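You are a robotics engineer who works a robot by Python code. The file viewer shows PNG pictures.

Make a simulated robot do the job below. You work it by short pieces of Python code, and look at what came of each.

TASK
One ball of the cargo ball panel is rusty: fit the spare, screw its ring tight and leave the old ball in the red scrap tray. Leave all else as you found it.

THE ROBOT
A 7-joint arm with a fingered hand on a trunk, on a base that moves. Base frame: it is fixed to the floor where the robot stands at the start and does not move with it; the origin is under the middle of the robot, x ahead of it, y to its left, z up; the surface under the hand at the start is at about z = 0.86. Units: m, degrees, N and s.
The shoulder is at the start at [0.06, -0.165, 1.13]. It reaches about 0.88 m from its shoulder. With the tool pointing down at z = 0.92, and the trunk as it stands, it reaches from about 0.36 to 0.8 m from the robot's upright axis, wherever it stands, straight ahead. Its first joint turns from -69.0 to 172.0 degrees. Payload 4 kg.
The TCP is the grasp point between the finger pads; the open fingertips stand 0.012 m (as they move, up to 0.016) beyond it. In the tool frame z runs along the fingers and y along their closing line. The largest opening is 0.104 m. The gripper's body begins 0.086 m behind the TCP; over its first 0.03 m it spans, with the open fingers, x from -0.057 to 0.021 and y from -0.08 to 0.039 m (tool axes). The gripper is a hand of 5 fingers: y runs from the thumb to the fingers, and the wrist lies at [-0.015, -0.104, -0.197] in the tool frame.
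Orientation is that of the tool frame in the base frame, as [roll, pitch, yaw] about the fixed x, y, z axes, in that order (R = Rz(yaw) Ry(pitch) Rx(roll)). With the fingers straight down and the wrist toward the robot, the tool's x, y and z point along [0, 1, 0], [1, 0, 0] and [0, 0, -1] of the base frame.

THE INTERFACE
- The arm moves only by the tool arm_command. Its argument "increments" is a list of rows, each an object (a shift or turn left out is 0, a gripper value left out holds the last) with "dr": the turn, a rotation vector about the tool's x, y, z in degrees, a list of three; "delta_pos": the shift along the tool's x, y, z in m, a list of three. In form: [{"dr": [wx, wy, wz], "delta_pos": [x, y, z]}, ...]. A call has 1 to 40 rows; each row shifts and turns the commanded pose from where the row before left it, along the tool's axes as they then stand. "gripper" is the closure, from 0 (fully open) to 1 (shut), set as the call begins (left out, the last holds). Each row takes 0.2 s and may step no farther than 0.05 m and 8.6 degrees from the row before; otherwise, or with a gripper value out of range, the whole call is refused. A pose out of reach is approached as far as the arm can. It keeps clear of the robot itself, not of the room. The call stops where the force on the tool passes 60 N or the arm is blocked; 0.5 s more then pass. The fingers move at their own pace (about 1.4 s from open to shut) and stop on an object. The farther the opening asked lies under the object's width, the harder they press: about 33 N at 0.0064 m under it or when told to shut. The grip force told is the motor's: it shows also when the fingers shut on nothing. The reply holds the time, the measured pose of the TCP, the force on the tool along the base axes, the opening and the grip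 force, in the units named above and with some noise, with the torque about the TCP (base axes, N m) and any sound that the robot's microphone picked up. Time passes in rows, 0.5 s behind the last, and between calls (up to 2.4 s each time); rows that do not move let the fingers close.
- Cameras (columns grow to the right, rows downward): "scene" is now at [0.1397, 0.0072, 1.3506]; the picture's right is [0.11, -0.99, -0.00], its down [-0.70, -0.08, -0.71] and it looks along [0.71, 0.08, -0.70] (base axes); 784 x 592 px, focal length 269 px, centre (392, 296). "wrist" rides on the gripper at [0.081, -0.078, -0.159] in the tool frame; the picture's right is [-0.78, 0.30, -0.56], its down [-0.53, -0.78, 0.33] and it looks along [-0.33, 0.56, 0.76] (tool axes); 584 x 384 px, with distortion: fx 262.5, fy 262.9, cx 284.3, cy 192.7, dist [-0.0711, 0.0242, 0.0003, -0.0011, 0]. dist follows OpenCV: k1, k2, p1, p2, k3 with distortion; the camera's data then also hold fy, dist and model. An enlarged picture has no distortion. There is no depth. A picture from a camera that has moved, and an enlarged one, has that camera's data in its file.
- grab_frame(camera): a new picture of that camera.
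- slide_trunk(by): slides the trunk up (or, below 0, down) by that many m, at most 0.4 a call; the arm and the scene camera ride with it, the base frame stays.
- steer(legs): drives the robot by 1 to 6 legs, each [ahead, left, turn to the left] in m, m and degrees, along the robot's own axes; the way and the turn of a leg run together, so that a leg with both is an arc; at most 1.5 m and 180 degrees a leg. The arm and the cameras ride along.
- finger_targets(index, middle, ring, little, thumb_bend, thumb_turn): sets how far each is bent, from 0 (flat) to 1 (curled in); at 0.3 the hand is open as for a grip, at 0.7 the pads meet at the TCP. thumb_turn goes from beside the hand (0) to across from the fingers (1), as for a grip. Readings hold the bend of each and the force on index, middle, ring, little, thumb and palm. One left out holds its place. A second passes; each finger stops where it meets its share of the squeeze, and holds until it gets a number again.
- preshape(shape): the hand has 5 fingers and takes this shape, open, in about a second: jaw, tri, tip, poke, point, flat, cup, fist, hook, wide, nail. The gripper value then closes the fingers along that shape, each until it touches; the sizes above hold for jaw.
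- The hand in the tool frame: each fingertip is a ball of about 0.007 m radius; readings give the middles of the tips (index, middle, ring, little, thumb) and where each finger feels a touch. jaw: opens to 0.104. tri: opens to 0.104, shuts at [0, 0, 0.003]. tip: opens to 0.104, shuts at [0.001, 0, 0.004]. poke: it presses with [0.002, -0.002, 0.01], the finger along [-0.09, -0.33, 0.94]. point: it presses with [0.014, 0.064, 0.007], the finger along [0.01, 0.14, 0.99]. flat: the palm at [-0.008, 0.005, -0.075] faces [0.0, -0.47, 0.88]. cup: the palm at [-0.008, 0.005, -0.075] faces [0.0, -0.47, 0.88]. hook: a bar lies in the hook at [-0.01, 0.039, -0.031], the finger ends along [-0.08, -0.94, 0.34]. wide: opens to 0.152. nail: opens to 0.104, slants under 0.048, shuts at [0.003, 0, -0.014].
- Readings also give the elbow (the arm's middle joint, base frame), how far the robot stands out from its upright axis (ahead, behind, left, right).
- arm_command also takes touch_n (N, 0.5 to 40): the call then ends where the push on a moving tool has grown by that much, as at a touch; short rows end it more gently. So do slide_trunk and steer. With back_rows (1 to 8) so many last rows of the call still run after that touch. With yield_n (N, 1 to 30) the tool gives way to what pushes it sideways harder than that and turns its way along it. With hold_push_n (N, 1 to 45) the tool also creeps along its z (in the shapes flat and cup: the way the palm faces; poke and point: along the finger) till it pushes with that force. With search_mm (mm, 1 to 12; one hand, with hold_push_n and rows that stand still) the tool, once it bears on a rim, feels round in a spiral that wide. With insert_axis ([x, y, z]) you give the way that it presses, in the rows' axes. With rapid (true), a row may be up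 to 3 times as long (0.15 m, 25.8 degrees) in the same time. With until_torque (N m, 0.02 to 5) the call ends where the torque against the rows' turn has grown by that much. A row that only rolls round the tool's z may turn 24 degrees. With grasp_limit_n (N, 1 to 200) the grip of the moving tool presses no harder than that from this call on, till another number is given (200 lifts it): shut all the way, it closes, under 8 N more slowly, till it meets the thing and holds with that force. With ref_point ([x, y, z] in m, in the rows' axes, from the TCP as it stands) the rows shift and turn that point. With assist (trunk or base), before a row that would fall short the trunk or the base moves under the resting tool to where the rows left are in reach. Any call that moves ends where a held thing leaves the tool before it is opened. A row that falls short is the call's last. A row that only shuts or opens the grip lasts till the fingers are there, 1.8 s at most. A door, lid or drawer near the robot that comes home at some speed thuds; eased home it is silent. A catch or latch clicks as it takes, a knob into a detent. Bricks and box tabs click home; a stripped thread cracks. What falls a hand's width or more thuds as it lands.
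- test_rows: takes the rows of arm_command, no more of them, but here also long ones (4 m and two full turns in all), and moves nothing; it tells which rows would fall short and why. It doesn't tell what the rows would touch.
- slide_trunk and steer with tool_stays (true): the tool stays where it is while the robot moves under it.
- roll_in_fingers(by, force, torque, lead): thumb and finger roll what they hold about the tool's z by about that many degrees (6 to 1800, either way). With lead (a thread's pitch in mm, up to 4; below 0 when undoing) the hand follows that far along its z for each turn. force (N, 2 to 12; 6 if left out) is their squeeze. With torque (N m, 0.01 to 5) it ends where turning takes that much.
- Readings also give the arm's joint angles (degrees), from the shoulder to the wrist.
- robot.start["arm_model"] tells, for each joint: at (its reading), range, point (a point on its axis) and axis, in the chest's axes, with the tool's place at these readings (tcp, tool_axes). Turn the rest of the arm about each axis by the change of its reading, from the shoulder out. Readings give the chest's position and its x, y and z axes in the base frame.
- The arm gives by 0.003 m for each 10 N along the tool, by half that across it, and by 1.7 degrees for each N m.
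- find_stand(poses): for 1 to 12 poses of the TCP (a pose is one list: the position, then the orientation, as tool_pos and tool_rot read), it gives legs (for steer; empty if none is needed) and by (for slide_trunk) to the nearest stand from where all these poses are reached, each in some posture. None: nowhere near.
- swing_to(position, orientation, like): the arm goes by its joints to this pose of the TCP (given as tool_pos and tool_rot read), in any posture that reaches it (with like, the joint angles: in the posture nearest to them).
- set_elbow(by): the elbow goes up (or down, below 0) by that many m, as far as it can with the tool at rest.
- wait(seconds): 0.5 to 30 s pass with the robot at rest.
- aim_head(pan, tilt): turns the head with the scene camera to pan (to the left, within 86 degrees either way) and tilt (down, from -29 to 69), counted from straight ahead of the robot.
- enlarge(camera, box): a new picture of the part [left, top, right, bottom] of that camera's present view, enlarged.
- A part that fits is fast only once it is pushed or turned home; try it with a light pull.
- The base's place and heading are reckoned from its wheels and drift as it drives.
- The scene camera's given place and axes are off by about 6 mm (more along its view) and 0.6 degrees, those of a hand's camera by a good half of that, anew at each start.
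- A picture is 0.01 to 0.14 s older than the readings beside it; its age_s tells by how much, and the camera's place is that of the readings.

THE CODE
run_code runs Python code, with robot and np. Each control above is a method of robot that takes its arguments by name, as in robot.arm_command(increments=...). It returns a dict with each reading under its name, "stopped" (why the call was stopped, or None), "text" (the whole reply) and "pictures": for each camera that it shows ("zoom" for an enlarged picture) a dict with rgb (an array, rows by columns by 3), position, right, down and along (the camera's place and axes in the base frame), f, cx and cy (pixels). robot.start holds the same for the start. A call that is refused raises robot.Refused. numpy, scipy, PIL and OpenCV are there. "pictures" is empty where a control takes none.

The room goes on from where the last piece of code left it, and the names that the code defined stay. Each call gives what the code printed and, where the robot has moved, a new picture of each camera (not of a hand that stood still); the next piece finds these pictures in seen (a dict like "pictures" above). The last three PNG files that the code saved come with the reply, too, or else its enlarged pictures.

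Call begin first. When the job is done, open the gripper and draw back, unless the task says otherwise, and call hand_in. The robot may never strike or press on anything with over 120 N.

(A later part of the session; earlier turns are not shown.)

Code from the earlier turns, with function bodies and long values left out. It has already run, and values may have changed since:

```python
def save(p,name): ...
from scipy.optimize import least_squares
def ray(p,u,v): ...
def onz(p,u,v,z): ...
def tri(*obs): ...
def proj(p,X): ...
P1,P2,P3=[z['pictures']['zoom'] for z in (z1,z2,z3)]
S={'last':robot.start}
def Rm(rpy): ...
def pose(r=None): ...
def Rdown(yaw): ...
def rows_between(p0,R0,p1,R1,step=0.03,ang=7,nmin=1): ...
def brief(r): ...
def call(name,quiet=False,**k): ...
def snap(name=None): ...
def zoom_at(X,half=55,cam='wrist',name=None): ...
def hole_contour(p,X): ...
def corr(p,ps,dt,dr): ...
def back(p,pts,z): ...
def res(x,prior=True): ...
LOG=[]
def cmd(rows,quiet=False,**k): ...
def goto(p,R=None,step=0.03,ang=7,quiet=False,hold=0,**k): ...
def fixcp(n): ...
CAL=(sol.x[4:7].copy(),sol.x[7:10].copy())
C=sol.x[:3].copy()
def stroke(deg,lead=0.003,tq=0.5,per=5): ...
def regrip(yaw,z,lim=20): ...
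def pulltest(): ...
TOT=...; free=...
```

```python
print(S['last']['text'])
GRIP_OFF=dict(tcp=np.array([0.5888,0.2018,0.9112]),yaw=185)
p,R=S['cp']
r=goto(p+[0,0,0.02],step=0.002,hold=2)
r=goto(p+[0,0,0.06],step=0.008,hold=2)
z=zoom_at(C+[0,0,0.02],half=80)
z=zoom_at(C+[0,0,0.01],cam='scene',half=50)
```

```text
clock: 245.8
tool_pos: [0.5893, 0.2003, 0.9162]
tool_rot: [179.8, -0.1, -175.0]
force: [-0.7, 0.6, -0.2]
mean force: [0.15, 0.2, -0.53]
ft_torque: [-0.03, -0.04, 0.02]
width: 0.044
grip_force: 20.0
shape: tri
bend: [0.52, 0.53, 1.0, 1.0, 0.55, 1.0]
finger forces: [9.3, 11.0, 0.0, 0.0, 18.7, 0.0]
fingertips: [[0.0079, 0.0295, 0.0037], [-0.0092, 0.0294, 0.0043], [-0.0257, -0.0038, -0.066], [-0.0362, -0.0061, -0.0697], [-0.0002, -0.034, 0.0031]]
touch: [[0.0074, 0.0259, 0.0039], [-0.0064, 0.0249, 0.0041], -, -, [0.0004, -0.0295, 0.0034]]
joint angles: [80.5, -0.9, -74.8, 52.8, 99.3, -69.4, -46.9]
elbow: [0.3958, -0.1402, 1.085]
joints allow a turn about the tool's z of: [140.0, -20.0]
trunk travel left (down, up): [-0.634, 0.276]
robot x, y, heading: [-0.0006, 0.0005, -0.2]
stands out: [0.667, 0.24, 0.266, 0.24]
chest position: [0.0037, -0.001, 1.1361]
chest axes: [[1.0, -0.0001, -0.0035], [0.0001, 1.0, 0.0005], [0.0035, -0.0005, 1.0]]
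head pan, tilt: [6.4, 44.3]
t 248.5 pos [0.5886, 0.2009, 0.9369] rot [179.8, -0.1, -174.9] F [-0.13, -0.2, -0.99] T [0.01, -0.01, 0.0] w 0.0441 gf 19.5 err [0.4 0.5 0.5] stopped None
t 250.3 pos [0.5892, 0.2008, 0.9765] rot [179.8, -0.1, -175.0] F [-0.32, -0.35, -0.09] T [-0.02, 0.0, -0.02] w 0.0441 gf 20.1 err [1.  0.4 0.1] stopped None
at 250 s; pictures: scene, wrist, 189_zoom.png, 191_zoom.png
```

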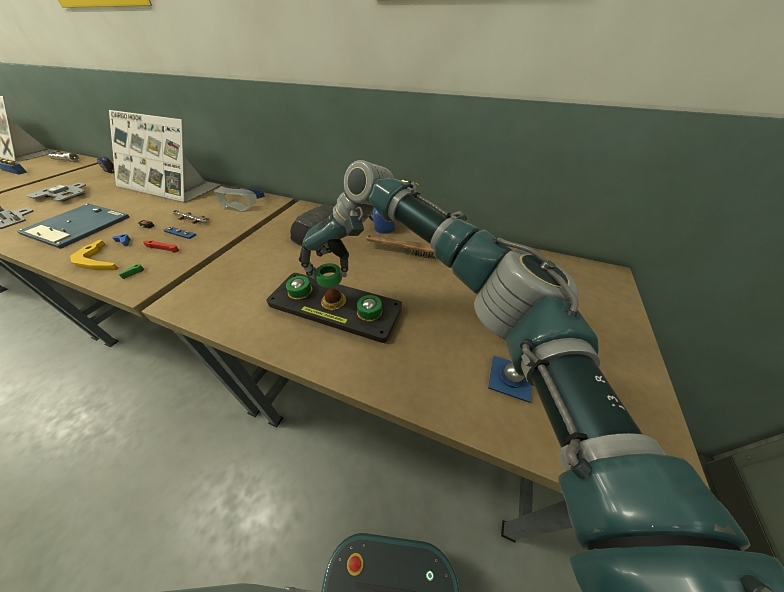

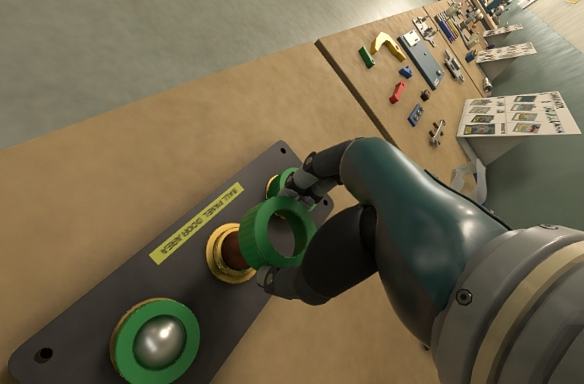

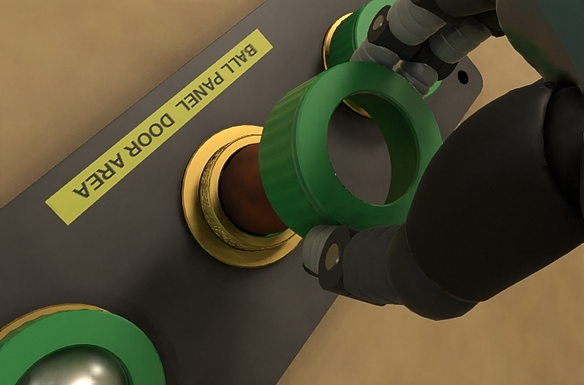

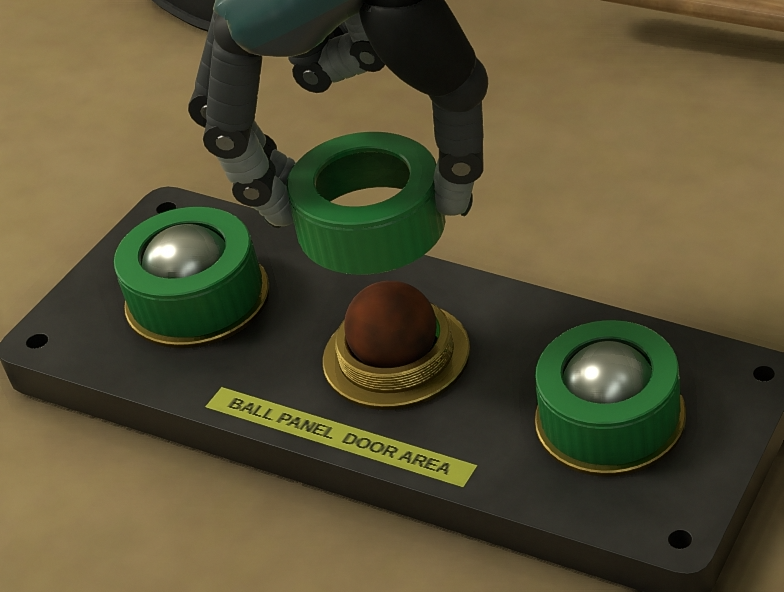

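```python
RP=np.array([0.53,-0.055])
goto([C[0],C[1],0.99],Rdown(185))
goto([RP[0],RP[1],0.99],Rdown(110),step=0.02,ang=6)
goto([RP[0],RP[1],0.895],step=0.015,hold=2)
r=goto([RP[0],RP[1],0.870],step=0.0015,touch_n=2.5)
print(r['touch'],r['finger forces'])
z=zoom_at([RP[0],RP[1],0.87],cam='scene',half=50)
```

```text
t 251.0 pos [0.5883, 0.2, 0.9911] rot [179.8, 0.0, -175.0] F [-0.4, 0.3, 0.4] T [0.04, -0.01, -0.01] w 0.044 gf 20.1 err [ 0.1 -0.4  1.1] stopped None
t 254.3 pos [0.5325, -0.0548, 0.99] rot [-179.8, -0.1, 110.2] F [-0.4, -0.6, -0.1] T [-0.01, 0.02, 0.02] w 0.0438 gf 20.4 err [2.5 0.2 0. ] stopped None
t 256.4 pos [0.5298, -0.0559, 0.8947] rot [-179.9, -0.1, 110.3] F [-0.11, -0.01, -0.64] T [0.0, 0.01, 0.0] w 0.0441 gf 19.6 err [-0.2 -0.9 -0.3] stopped None
t 259.5 pos [0.5304, -0.0561, 0.8793] rot [-179.9, -0.1, 110.3] F [-0.4, 1.0, -0.8] T [0.01, -0.02, 0.01] w 0.0441 gf 20.3 err [0. 0. 0.] stopped stopped in row 13: the force on the tool changed by as much as was asked; the commanded pose now lies on the row's line, as far along as the tool got
[[0.0076, 0.0251, 0.0037], [-0.0078, 0.0249, 0.0037], None, None, [0.0005, -0.0292, 0.0026]] [10.2, 11.5, 0.0, 0.0, 20.0, 0.0]
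at 260 s; pictures: scene, wrist, 198_zoom.png
```

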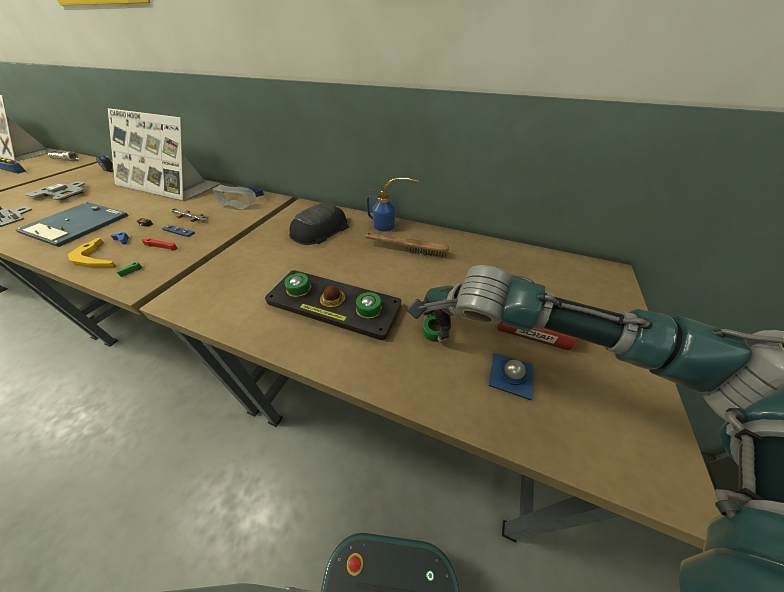

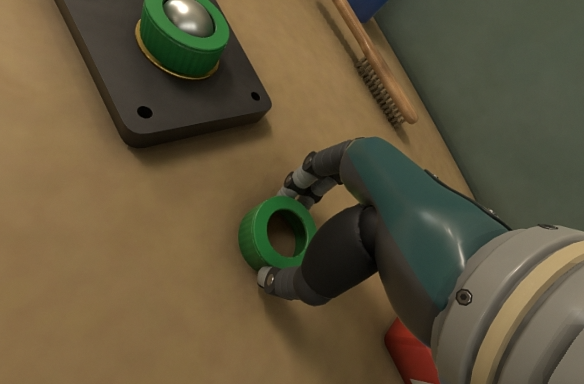

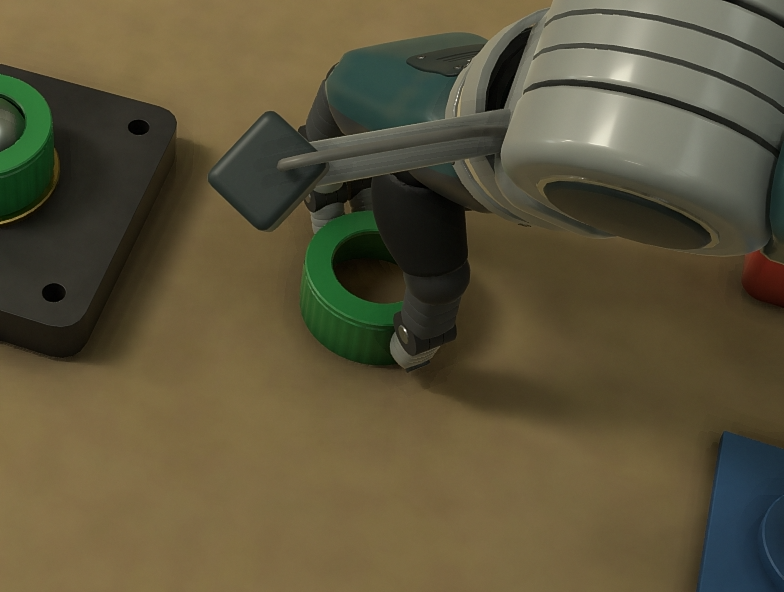

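```python
r=cmd([{'delta_pos':[0,0,0.0007]}]+[{}]*3)
print(r['elbow'])
RING_PUT=pose()
cmd([{}]*6,gripper=0.2)
goto([RP[0],RP[1],0.95],step=0.01,hold=3)
ZR=[(zoom_at([RP[0],RP[1],0.885],name='a.png'),pose())]
goto([RP[0],RP[1],0.98])
goto([C[0],C[1],0.97],Rdown(110),hold=3)
ZB=[(zoom_at([C[0],C[1],0.9],half=45,name='b.png'),pose())]
goto([C[0],C[1],0.97],Rdown(170),hold=3)
ZB+=[(zoom_at([C[0],C[1],0.9],half=45,name='c.png'),pose())]
```

```text
t 260.4 pos [0.5313, -0.0557, 0.8792] rot [-179.9, -0.1, 110.3] F [-0.79, -0.21, 0.93] T [0.01, -0.02, 0.01] w 0.0441 gf 19.9 err [0.9 0.4 0.6] stopped None
[0.307, -0.3959, 1.0937]
t 262.8 pos [0.5312, -0.0557, 0.8788] rot [-179.9, -0.1, 110.3] F [0.14, 0.11, 0.19] T [0.03, 0.02, 0.0] w 0.084 gf 0.1 err [0.8 0.4 0.2] stopped None
t 265.1 pos [0.5293, -0.0547, 0.9493] rot [-179.9, -0.1, 110.3] F [-0.14, 0.19, 0.08] T [0.0, 0.03, -0.01] w 0.084 gf 0.0 err [-0.7  0.3 -0.7] stopped None
t 266.2 pos [0.5308, -0.0543, 0.9811] rot [-179.9, -0.1, 110.3] F [-0.4, -1.1, -0.1] T [0.02, 0.03, 0.0] w 0.0841 gf 0.1 err [0.8 0.7 1.1] stopped None
t 268.7 pos [0.5896, 0.2016, 0.9687] rot [180.0, 0.0, 109.8] F [0.06, 0.07, -0.19] T [0.01, -0.02, 0.02] w 0.0841 gf 0.1 err [ 1.4  1.2 -1.3] stopped None
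t 271.2 pos [0.5899, 0.2021, 0.9708] rot [-180.0, -0.2, 169.9] F [-0.15, -0.26, -0.06] T [-0.03, -0.03, -0.02] w 0.0841 gf 0.0 err [1.7 1.7 0.8] stopped None
at 271 s; pictures: scene, wrist, a.png, b.png, c.png
```

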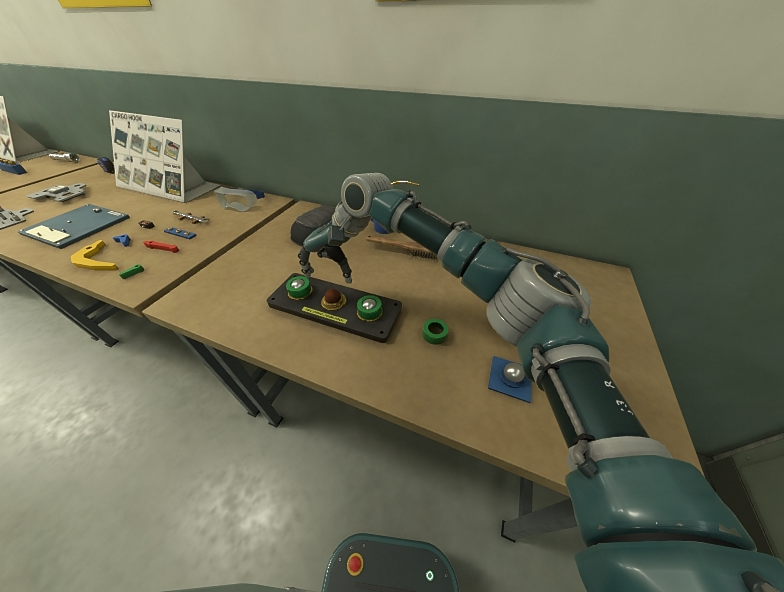

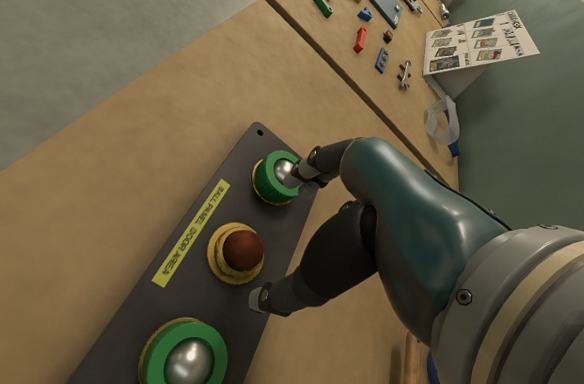

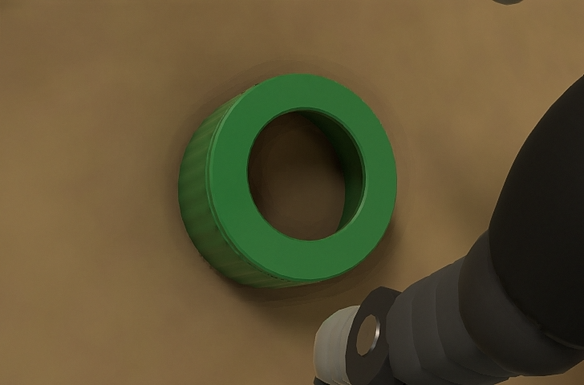

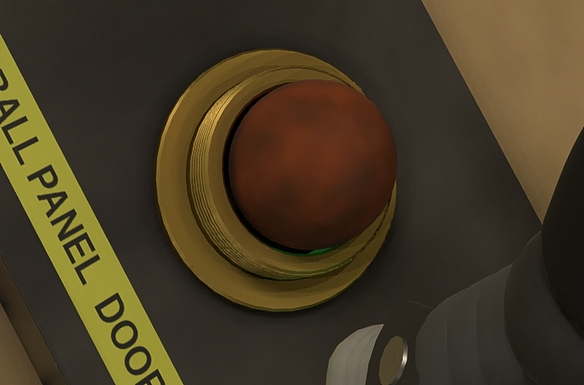

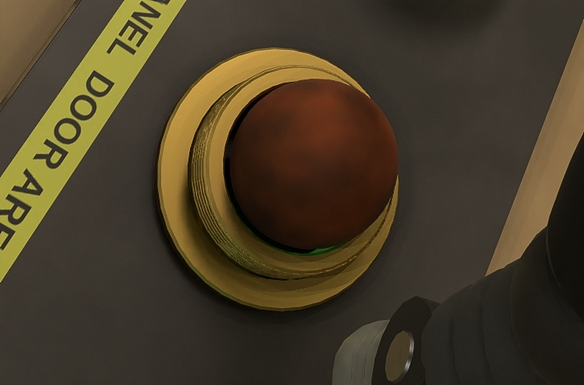

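```python
def on_axis(q,u,v,xy):
    o,d=ray(q,u,v);t=np.dot(np.array(xy)-o[:2],d[:2])/np.dot(d[:2],d[:2]);X=o+t*d
    return X,t
QB=[corr(p,ps,*CAL) for p,ps in ZB]
for q,(u,v) in zip(QB,[(313,165),(314,164)]):
    X,t=on_axis(q,u,v,C[:2]);print(X,'r',84.5/q['f']*t)
print(tri((QB[0],313,165),(QB[1],314,164)))
q=QB[0]
for z in (0.89,0.893,0.896,0.899):
    print(z,'rim inner',[np.round(np.linalg.norm(onz(q,u,v,z)[:2]-C[:2]),4) for u,v in [(223,163),(320,255),(262,96),(255,233)]],
      'outer',[np.round(np.linalg.norm(onz(q,u,v,z)[:2]-C[:2]),4) for u,v in [(207,165),(310,270),(310,67),(245,248)]])
for z in (0.88,0.883,0.886):
    print(z,'flange',[np.round(np.linalg.norm(onz(q,u,v,z)[:2]-C[:2]),4) for u,v in [(157,175),(280,309),(280,49),(372,270)]])
# ring on the bench
p,ps=ZR[0];c=hole_contour(p,[RP[0],RP[1],0.888]);
qq=corr(p,ps,*CAL)
for z in (0.886,0.888,0.89):
    W=np.array([onz(qq,u,v,z) for u,v in [(247,172),(300,108),(366,178),(310,240)]])
    print(z,least_squares(lambda x:np.linalg.norm(W[:,:2]-x[:2],axis=1)-x[2],[.53,-.055,.017]).x)
```

```text
[0.5879 0.1999 0.9001] r 0.019842792532823735
[0.5885 0.2    0.9005] r 0.019753370543614552
(array([0.5881, 0.2   , 0.9004]), [0.0003, 0.0003])
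0.89 rim inner [np.float64(0.0173), np.float64(0.0204), np.float64(0.0187), np.float64(0.0172)] outer [np.float64(0.021), np.float64(0.023), np.float64(0.0253), np.float64(0.0212)]
0.893 rim inner [np.float64(0.0184), np.float64(0.0203), np.float64(0.0187), np.float64(0.0182)] outer [np.float64(0.0221), np.float64(0.023), np.float64(0.0243), np.float64(0.0221)]
0.896 rim inner [np.float64(0.0196), np.float64(0.0202), np.float64(0.0188), np.float64(0.0192)] outer [np.float64(0.0232), np.float64(0.0231), np.float64(0.0234), np.float64(0.0231)]
0.899 rim inner [np.float64(0.0208), np.float64(0.0202), np.float64(0.0189), np.float64(0.0202)] outer [np.float64(0.0244), np.float64(0.0233), np.float64(0.0225), np.float64(0.0241)]
0.88 flange [np.float64(0.029), np.float64(0.0304), np.float64(0.0317), np.float64(0.0338)]
0.883 flange [np.float64(0.03), np.float64(0.0305), np.float64(0.0308), np.float64(0.0327)]
0.886 flange [np.float64(0.031), np.float64(0.0307), np.float64(0.03), np.float64(0.0317)]
0.886 [ 0.5283 -0.0559  0.0179]
0.888 [ 0.5274 -0.0555  0.0178]
0.89 [ 0.5265 -0.0551  0.0176]
at 271 s; pictures: none, as the robot has not moved
```

```python
for z in (0.89,0.90,0.91):
    print(z,[onz(P2,u,v,z)[:2] for u,v in [(297,41),(275,180),(619,274)]])
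fixcp(2)
goto([C[0],C[1],0.96],Rdown(110),gripper=0.45,hold=3)
goto([C[0],C[1],0.93],hold=3)
fixcp(1)
r=goto([C[0],C[1],0.9085],step=0.003,touch_n=3,hold=3)
print(r['fingertips'])
z=zoom_at([C[0],C[1],0.9],half=55)
```

```text
0.89 [array([ 0.6803, -0.2302]), array([ 0.5686, -0.198 ]), array([ 0.5252, -0.3514])]
0.9 [array([ 0.6685, -0.2251]), array([ 0.5593, -0.1935]), array([ 0.5169, -0.3436])]
0.91 [array([ 0.6568, -0.2199]), array([ 0.55  , -0.1891]), array([ 0.5085, -0.3358])]
t 273.7 pos [0.5889, 0.2023, 0.9597] rot [179.8, 0.0, 110.2] F [0.11, -0.18, -0.08] T [-0.01, 0.02, -0.01] w 0.057 gf 0.1 err [ 0.7  1.9 -0.3] stopped None
t 274.8 pos [0.5884, 0.2013, 0.9289] rot [179.8, 0.0, 110.2] F [-0.07, 0.31, -0.32] T [-0.02, -0.03, -0.02] w 0.057 gf 0.1 err [ 0.2  0.9 -1.1] stopped None
t 277.0 pos [0.5876, 0.2006, 0.909] rot [179.8, 0.0, 110.2] F [0.27, -0.08, -0.15] T [-0.01, 0.01, 0.03] w 0.057 gf 0.1 err [-0.6  0.2  0.5] stopped None
[[0.0085, 0.0365, 0.0037], [-0.0088, 0.0353, 0.0043], [-0.0253, -0.0064, -0.0558], [-0.0359, -0.0084, -0.0625], [0.0004, -0.0363, 0.0028]]
at 277 s; pictures: scene, wrist, 217_zoom.png
```

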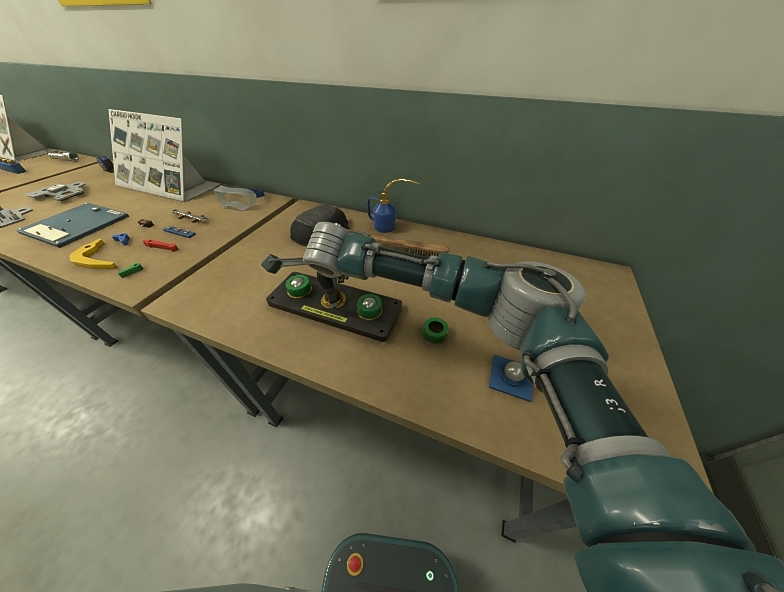

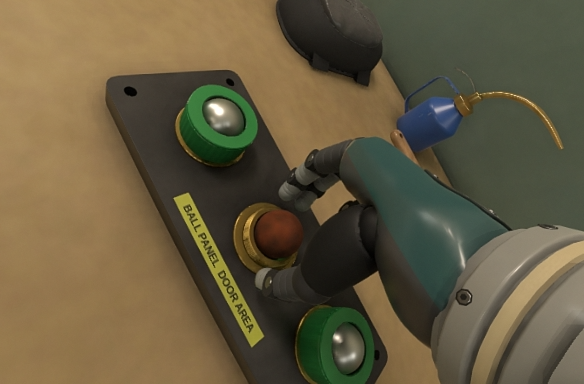

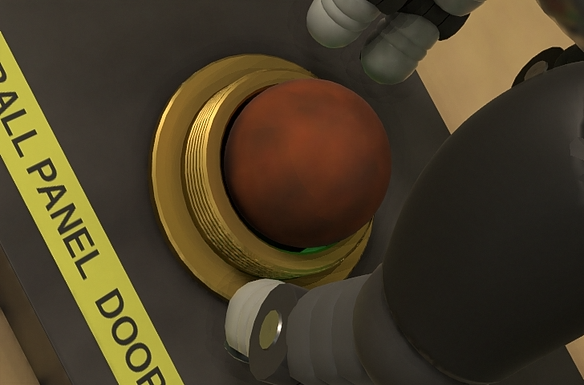

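```python
r=cmd([{}]*8,gripper=1.0,grasp_limit_n=12)
print(r['fingertips'],r['touch'],r['finger forces'])
z=zoom_at([C[0],C[1],0.9],half=55)
r=cmd([{'delta_pos':[0,0,-0.001]}]*6+[{}]*4)
print(r['fingertips'],r['touch'],r['finger forces'])
z=zoom_at([C[0],C[1],0.9],half=55)
```

```text
t 280.0 pos [0.5878, 0.2006, 0.9091] rot [179.8, 0.0, 110.2] F [0.58, 0.28, 0.2] T [0.04, -0.01, -0.02] w 0.0294 gf 11.9 err [-0.4  0.2  0.6] stopped None
[[0.0093, 0.0219, 0.0037], [-0.0086, 0.0223, 0.0048], [-0.0249, -0.0049, -0.0661], [-0.0369, -0.005, -0.0707], [0.0014, -0.0223, 0.0031]] [[0.0067, 0.0174, 0.0055], [-0.0065, 0.0171, 0.0049], None, None, [0.001, -0.0181, 0.0043]] [6.0, 5.7, 0.0, 0.0, 10.5, 0.0]
t 282.1 pos [0.5876, 0.1998, 0.9147] rot [179.8, 0.0, 110.2] F [-0.15, 0.17, -2.17] T [0.0, -0.02, 0.0] w 0.0292 gf 12.1 err [-0.6 -0.6  0.2] stopped None
[[0.0093, 0.0219, 0.0037], [-0.0086, 0.0223, 0.0048], [-0.0249, -0.0049, -0.0661], [-0.0369, -0.005, -0.0707], [0.0014, -0.0223, 0.0031]] [[0.0069, 0.0172, 0.004], [-0.0071, 0.0164, 0.0049], None, None, [0.0015, -0.0176, 0.0038]] [5.7, 4.8, 0.0, 0.0, 10.4, 0.1]
at 282 s; pictures: scene, wrist, 221_zoom.png, 224_zoom.png
```

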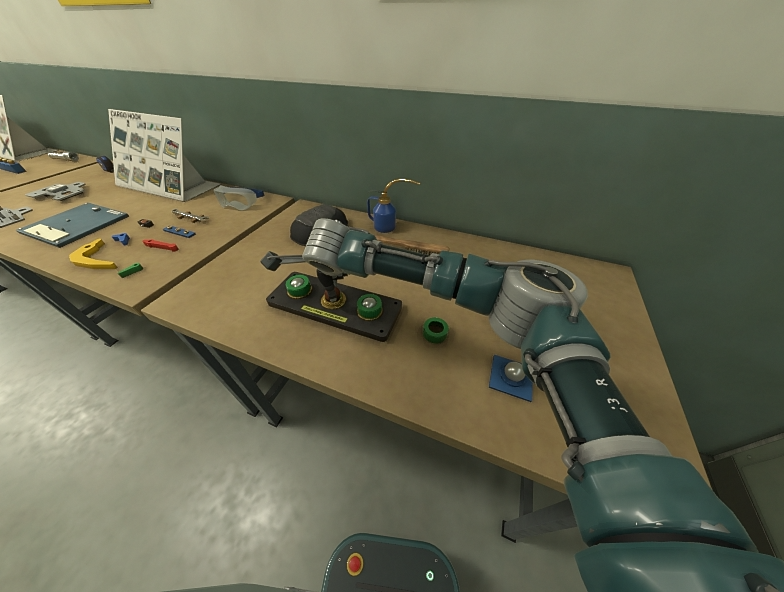

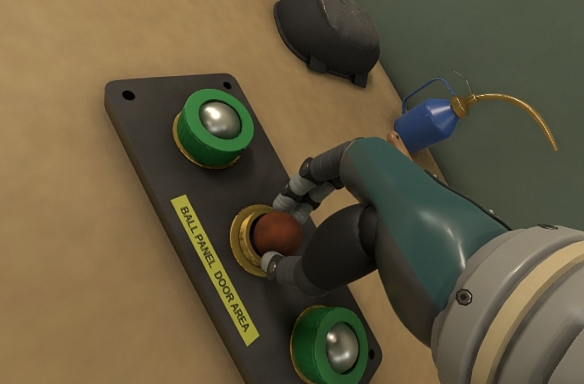

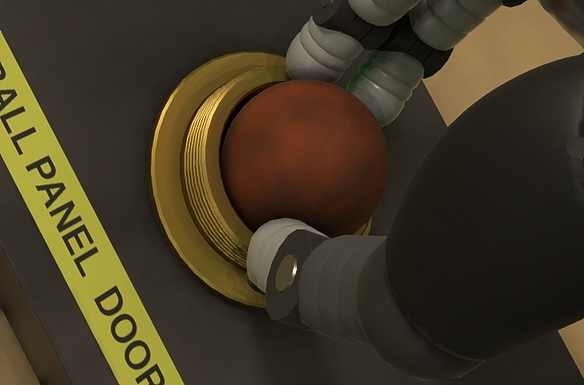

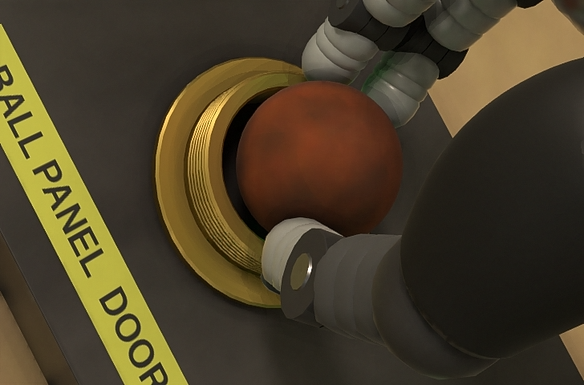

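```python
BALL_PICK=np.array([0.5878,0.2006,0.9091])
r=cmd([{'delta_pos':[0,0,-0.003]}]*5+[{}]*2,grasp_limit_n=15)
print(r['fingertips'],r['touch'],r['finger forces'])
r=goto([C[0],C[1],0.97],step=0.008,hold=2)
print(r['touch'],r['finger forces'])
zoom_at([C[0],C[1],0.9],cam='scene',half=50,name='a.png')
TR=np.array([0.588,-0.287])
p0,R0=S['cp']
print(robot.test_rows(increments=rows_between(p0,R0,np.r_[TR,0.97],Rdown(110))+[{'delta_pos':[0,0,0.08]}])['text'])
```

```text
t 284.2 pos [0.5883, 0.1986, 0.9291] rot [179.8, 0.0, 110.2] F [-0.05, -0.07, -2.31] T [-0.01, 0.01, -0.01] w 0.0273 gf 14.5 err [ 0.2 -1.8 -0.4] stopped None
[[0.0095, 0.0214, 0.0041], [-0.0082, 0.0214, 0.003], [-0.0249, -0.0049, -0.0661], [-0.0369, -0.005, -0.0707], [0.0019, -0.0222, 0.0027]] [[0.0072, 0.0164, 0.0053], [-0.0062, 0.0175, 0.0052], None, None, [0.0014, -0.019, 0.0043]] [7.4, 6.4, 0.0, 0.2, 13.7, 0.1]
t 286.1 pos [0.5875, 0.2002, 0.9706] rot [179.8, 0.0, 110.2] F [0.15, -0.08, -2.01] T [0.0, 0.02, -0.03] w 0.0271 gf 15.0 err [-0.7 -0.2  0.6] stopped None
[[0.0082, 0.0173, 0.005], [-0.0068, 0.0168, 0.0051], None, None, [0.0012, -0.0191, 0.0045]] [7.2, 6.3, 0.0, 0.1, 13.6, 0.0]
every row is in reach
fingertips at the last pose, as now bent (base frame): [[0.603, -0.272, 0.887], [0.609, -0.289, 0.887], [0.59, -0.313, 0.957], [0.594, -0.324, 0.962], [0.564, -0.295, 0.888]]
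at 286 s; pictures: scene, wrist, a.png
```

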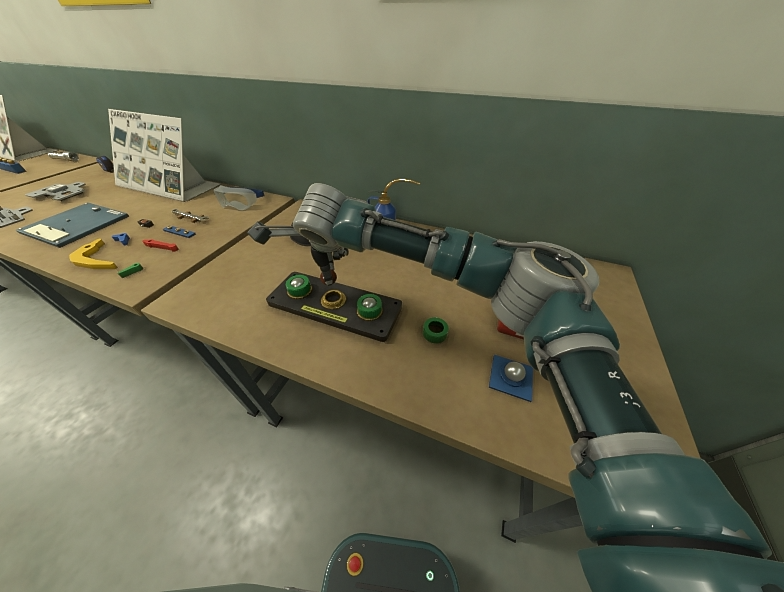

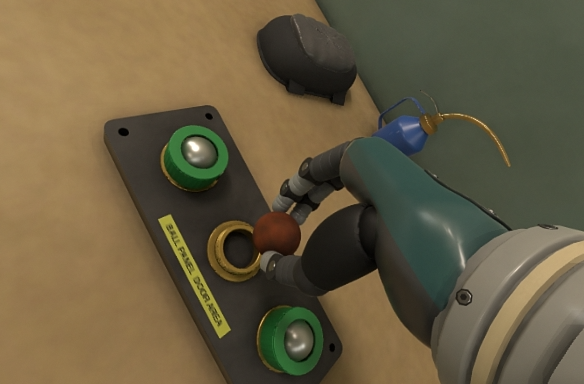

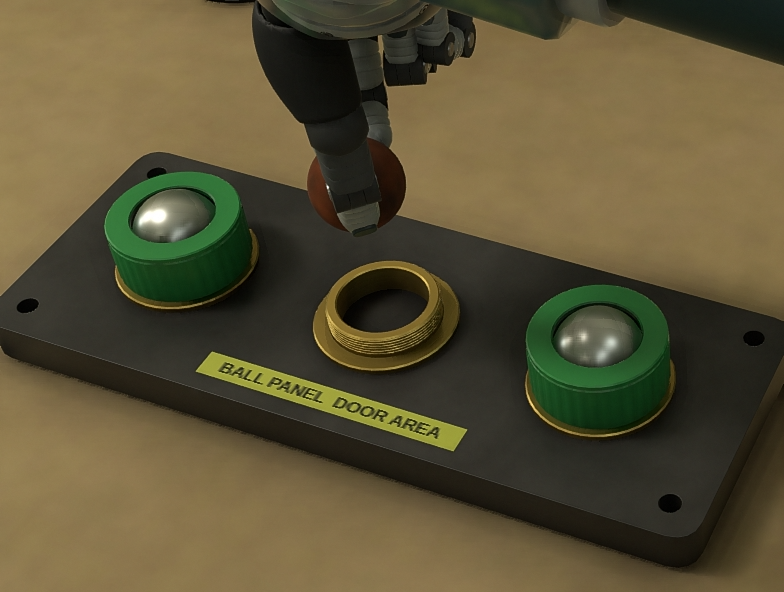

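```python
r=goto([TR[0],TR[1],0.97],step=0.015,hold=3)
print(r['touch'],r['finger forces'],r['elbow'])
pT=robot.grab_frame(camera='wrist')['pictures']['wrist'];psT=pose()
```

```text
t 293.9 pos [0.587, -0.29, 0.97] rot [179.8, 0.0, 110.2] F [-0.05, -0.14, -2.1] T [0.04, -0.01, -0.01] w 0.0277 gf 14.6 err [-1. -3.  0.] stopped None
[[0.0066, 0.0175, 0.0052], [-0.0067, 0.0169, 0.0052], None, None, [0.0, -0.0193, 0.0036]] [6.9, 7.1, 0.1, 0.1, 13.4, 0.0] [0.2047, -0.4747, 1.1185]
at 294 s; pictures: scene, wrist
```

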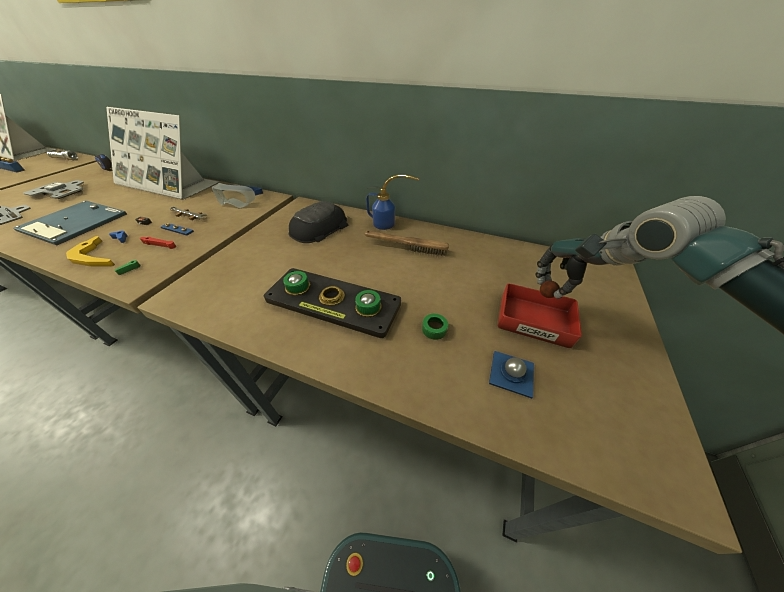

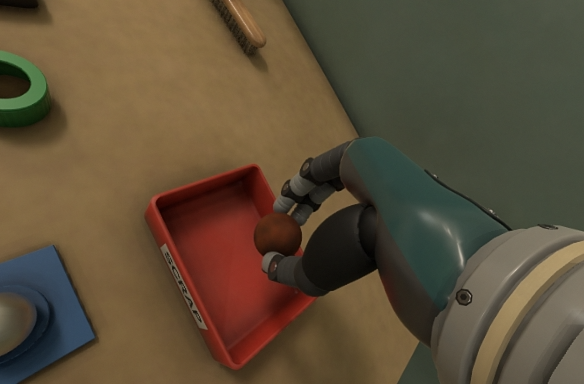

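```python
q=corr(pT,psT,*CAL)
cs=np.array([onz(q,u,v,0.903) for u,v in [(153,196),(258,165),(235,368)]]);print(cs,(cs[1]+cs[2])/2)
TR=((cs[1]+cs[2])/2)[:2]
assert np.linalg.norm(TR-[0.588,-0.287])<0.02
goto([TR[0],TR[1],0.95],step=0.01)
goto([TR[0],TR[1],0.91],step=0.006,hold=2)
r=goto([TR[0],TR[1],0.882],step=0.0015,touch_n=2)
r=cmd([{}]*3)
print(r['touch'],r['finger forces'])
```

```text
[[ 0.5539 -0.203   0.903 ]
 [ 0.6626 -0.2373  0.903 ]
 [ 0.5097 -0.3533  0.903 ]] [ 0.5861 -0.2953  0.903 ]
t 295.0 pos [0.5843, -0.2984, 0.95] rot [179.8, -0.1, 110.3] F [0.4, 0.1, -2.2] T [-0.01, 0.01, 0.01] w 0.0277 gf 14.8 err [-1.8 -3.1  0. ] stopped None
t 296.9 pos [0.5846, -0.2976, 0.911] rot [179.8, -0.1, 110.2] F [-0.13, 0.06, -2.81] T [0.0, -0.02, 0.04] w 0.0277 gf 15.6 err [-1.5 -2.3  1. ] stopped None
t 300.4 pos [0.5838, -0.298, 0.8923] rot [179.8, -0.1, 110.2] F [-0.8, -0.6, -2.1] T [0.0, 0.03, 0.02] w 0.0277 gf 15.1 err [0. 0. 0.] stopped stopped in row 15: the force on the tool changed by as much as was asked; the commanded pose now lies on the row's line, as far along as the tool got
t 301.2 pos [0.5838, -0.298, 0.8923] rot [179.8, -0.1, 110.2] F [-0.3, 0.13, -2.12] T [0.01, -0.01, 0.03] w 0.0277 gf 15.3 err [0. 0. 0.] stopped None
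[[0.0071, 0.0171, 0.0052], [-0.0081, 0.0167, 0.0044], None, None, [-0.0002, -0.0186, 0.0042]] [6.9, 7.6, 0.0, 0.1, 13.4, 0.1]
at 301 s; pictures: scene, wrist
```

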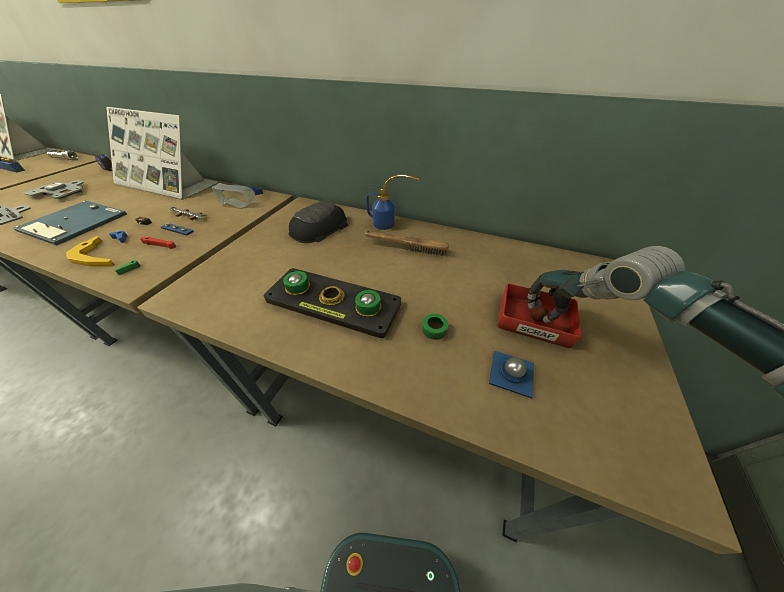

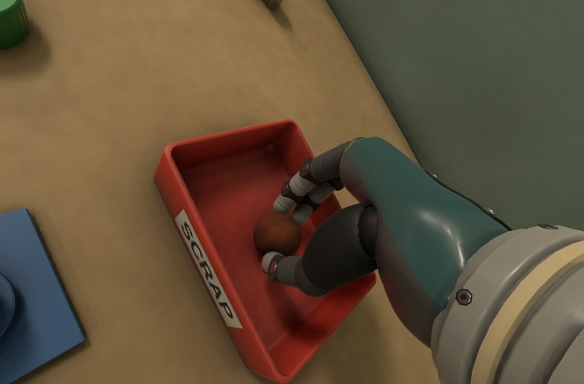

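```python
for i in range(4):
    r=cmd([{'delta_pos':[0,0,0.0006]}]+[{}]*3)
    if r['mean force'][2]>-0.8:break
cmd([{}]*5,gripper=0.5)
goto([TR[0],TR[1],0.97],step=0.008,hold=2)
fixcp(1)
zoom_at([TR[0],TR[1],0.88],half=90,name='a.png')
SP=np.array([0.433,-0.207,0.885])
p0,R0=S['cp']
for yaw in (110,70,150):
    print(yaw,robot.test_rows(increments=rows_between(p0,R0,np.r_[SP[:2],0.96],Rdown(yaw))+[{'delta_pos':[0,0,0.07]}])['text'])
```

```text
t 302.1 pos [0.5838, -0.2982, 0.8922] rot [179.8, -0.1, 110.2] F [0.18, 0.08, -1.58] T [0.03, 0.0, -0.03] w 0.0277 gf 15.3 err [-0.  -0.2  0.5] stopped None
t 303.0 pos [0.5837, -0.2976, 0.892] rot [179.8, -0.1, 110.2] F [0.29, -0.54, 1.14] T [-0.04, 0.0, 0.0] w 0.0282 gf 15.3 err [-0.1  0.4  0.9] stopped None
t 305.2 pos [0.5848, -0.2975, 0.8919] rot [179.8, -0.1, 110.2] F [-0.05, -0.24, 0.78] T [0.0, 0.01, -0.01] w 0.0519 gf 0.1 err [1.  0.5 0.8] stopped None
t 307.7 pos [0.5878, -0.2946, 0.9691] rot [179.8, -0.1, 110.3] F [0.56, 0.14, -0.12] T [0.01, -0.04, 0.0] w 0.0519 gf 0.1 err [ 1.7  0.7 -0.9] stopped None
110 every row is in reach
fingertips at the last pose, as now bent (base frame): [[0.46, -0.187, 0.887], [0.466, -0.204, 0.887], [0.434, -0.232, 0.947], [0.437, -0.243, 0.953], [0.4, -0.218, 0.888]]
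70 every row is in reach
fingertips at the last pose, as now bent (base frame): [[0.466, -0.21, 0.887], [0.46, -0.227, 0.887], [0.417, -0.227, 0.947], [0.412, -0.237, 0.953], [0.4, -0.195, 0.888]]
150 every row is in reach
fingertips at the last pose, as now bent (base frame): [[0.441, -0.174, 0.887], [0.457, -0.183, 0.887], [0.45, -0.225, 0.947], [0.459, -0.232, 0.953], [0.415, -0.236, 0.888]]
at 308 s; pictures: scene, wrist, a.png
```

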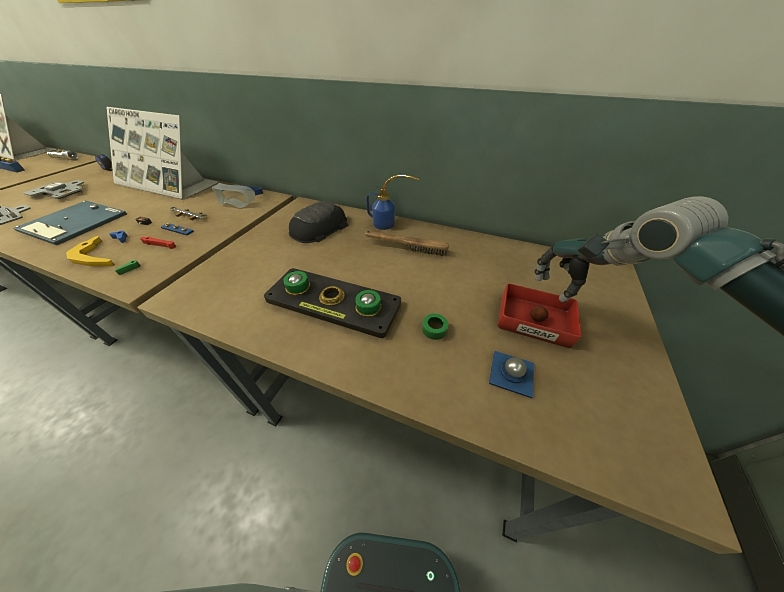

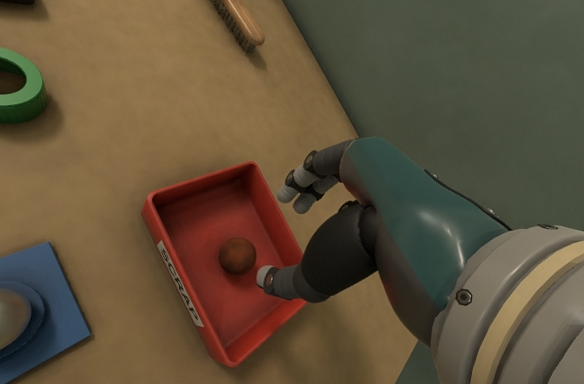

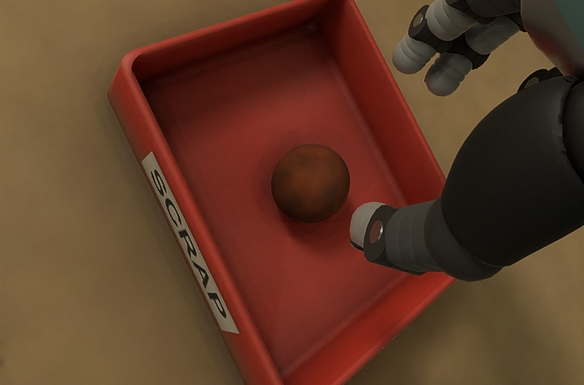

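```python
ZS=[]
goto([SP[0],SP[1],0.97],Rdown(110),gripper=0.35)
for yaw,nm in ((150,'a.png'),(90,'b.png')):
    r=goto([SP[0],SP[1],0.955],Rdown(yaw),hold=4);print(r['elbow'])
    ZS.append((zoom_at(SP,half=45,name=nm),pose()))
```

```text
t 309.4 pos [0.431, -0.2065, 0.9715] rot [179.8, 0.4, 109.5] F [0.4, -0.2, -0.7] T [0.01, -0.02, 0.02] w 0.0704 gf 0.0 err [-2.   0.5  1.5] stopped None
t 311.4 pos [0.4315, -0.2065, 0.956] rot [-179.9, 0.2, 149.7] F [0.23, 0.22, 0.03] T [-0.01, -0.02, -0.01] w 0.0704 gf 0.0 err [-1.5  0.5  1. ] stopped None
[0.1402, -0.4944, 1.1206]
t 314.1 pos [0.4317, -0.2067, 0.9562] rot [-179.9, 0.0, 89.6] F [-0.08, -0.21, -0.01] T [0.0, 0.01, 0.02] w 0.0704 gf 0.1 err [-1.3  0.3  1.2] stopped None
[0.1628, -0.4906, 1.1175]
at 314 s; pictures: scene, wrist, a.png, b.png
```

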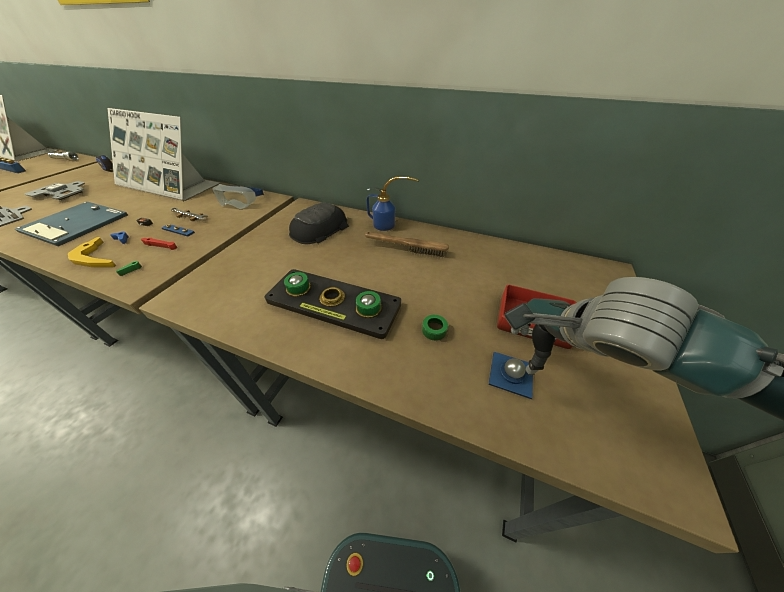

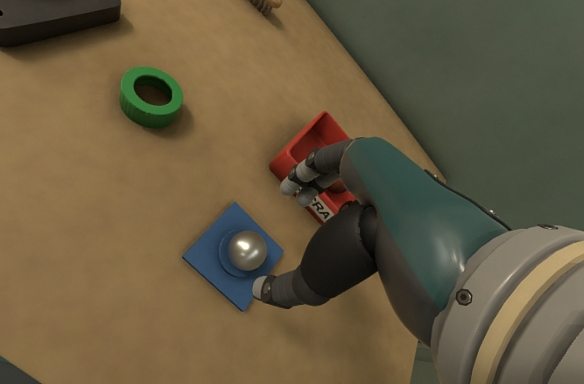

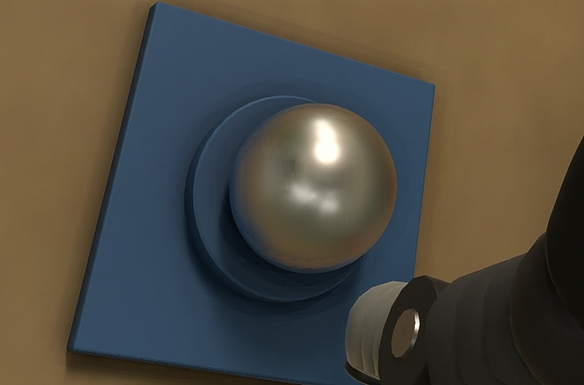

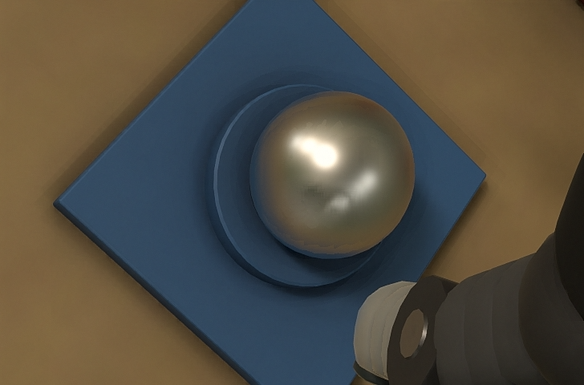

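```python
QS=[corr(p,ps,*CAL) for p,ps in ZS]
SP,e=tri((QS[0],313,187),(QS[1],332,175));print(SP,e)
print([84/q['f']*np.linalg.norm(SP-q['position']) for q in QS])
fixcp(2)
goto([SP[0],SP[1],0.93],Rdown(110),gripper=0.45,hold=3)
fixcp(1)
r=goto([SP[0],SP[1],SP[2]+0.0085],step=0.004,touch_n=3,hold=3)
z=zoom_at(SP,half=55)
```

```text
[ 0.433  -0.2124  0.8844] [0.0, 0.0]
[np.float64(0.019917597037036983), np.float64(0.020074274930094237)]
t 315.5 pos [0.4334, -0.2129, 0.9305] rot [-179.8, 0.0, 110.1] F [-0.05, 0.14, -0.28] T [-0.03, 0.0, -0.01] w 0.0563 gf 0.0 err [ 0.4 -0.5  0.5] stopped None
t 318.3 pos [0.4331, -0.2112, 0.8919] rot [-179.9, 0.0, 109.8] F [0.33, 0.28, 0.21] T [0.01, 0.0, 0.0] w 0.0562 gf 0.0 err [ 0.1  1.2 -1. ] stopped None
at 318 s; pictures: scene, wrist, 261_zoom.png
```

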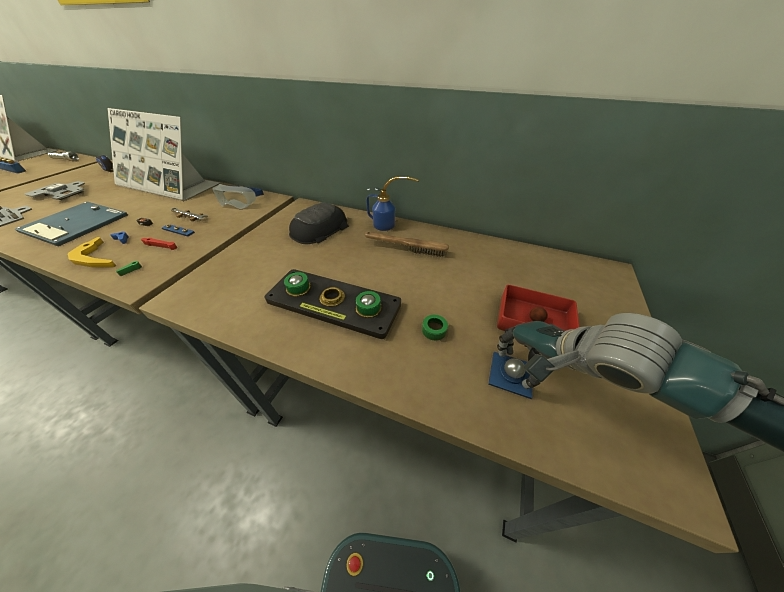

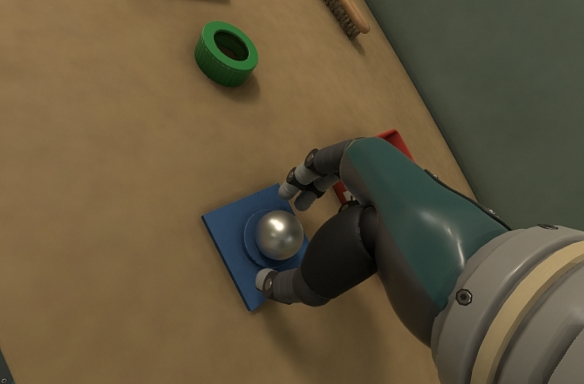

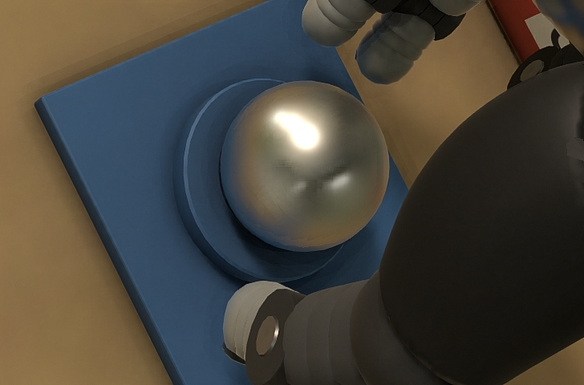

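```python
r=cmd([{}]*8,gripper=1.0,grasp_limit_n=13)
print(r['fingertips'],r['touch'],r['finger forces'])
r=cmd([{'delta_pos':[0,0,-0.001]}]*5+[{}]*4,grasp_limit_n=15)
print(r['fingertips'],r['touch'],r['finger forces'])
r=cmd([{'delta_pos':[0,0,-0.003]}]*5+[{}]*6)
print(r['fingertips'],r['touch'],r['finger forces'])
z=zoom_at(SP+[0,0,0.02],half=55)
```

```text
t 321.1 pos [0.4333, -0.2109, 0.8922] rot [-180.0, 0.0, 109.8] F [0.6, 0.13, 0.48] T [-0.02, -0.01, -0.02] w 0.0301 gf 13.3 err [ 0.3  1.5 -0.7] stopped None
[[0.0089, 0.0218, 0.0042], [-0.0089, 0.0209, 0.0043], [-0.025, -0.0057, -0.0649], [-0.0373, -0.0064, -0.0703], [0.0001, -0.0241, 0.0039]] [[0.0062, 0.0173, 0.0051], [-0.0078, 0.0173, 0.006], None, None, [0.0003, -0.0188, 0.0037]] [6.7, 6.2, 0.0, 0.1, 12.2, 0.0]
t 323.0 pos [0.4325, -0.2109, 0.8967] rot [-179.9, 0.0, 109.8] F [0.02, 0.01, -2.2] T [0.01, -0.01, -0.02] w 0.0297 gf 14.8 err [-0.5  1.5 -1.2] stopped None
[[0.0102, 0.0218, 0.0038], [-0.0089, 0.0209, 0.0043], [-0.0248, -0.0041, -0.0662], [-0.0371, -0.0046, -0.0715], [0.0001, -0.0241, 0.0039]] [[0.0082, 0.0165, 0.0054], [-0.0067, 0.0174, 0.0046], None, None, [0.0002, -0.0187, 0.0042]] [6.6, 6.5, 0.0, 0.0, 13.7, 0.0]
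t 325.3 pos [0.433, -0.2103, 0.9128] rot [-179.9, 0.0, 109.8] F [-0.03, 0.18, -2.02] T [0.0, 0.02, -0.01] w 0.0297 gf 15.2 err [-0.1  2.  -0.1] stopped None
[[0.0102, 0.0218, 0.0038], [-0.0089, 0.0209, 0.0043], [-0.0248, -0.0041, -0.0662], [-0.0371, -0.0046, -0.0715], [0.001, -0.0236, 0.0027]] [[0.0082, 0.0174, 0.0047], [-0.0067, 0.0167, 0.0059], None, None, [0.0011, -0.0192, 0.0044]] [6.9, 6.0, 0.0, 0.0, 13.6, 0.0]
at 325 s; pictures: scene, wrist, 267_zoom.png
```

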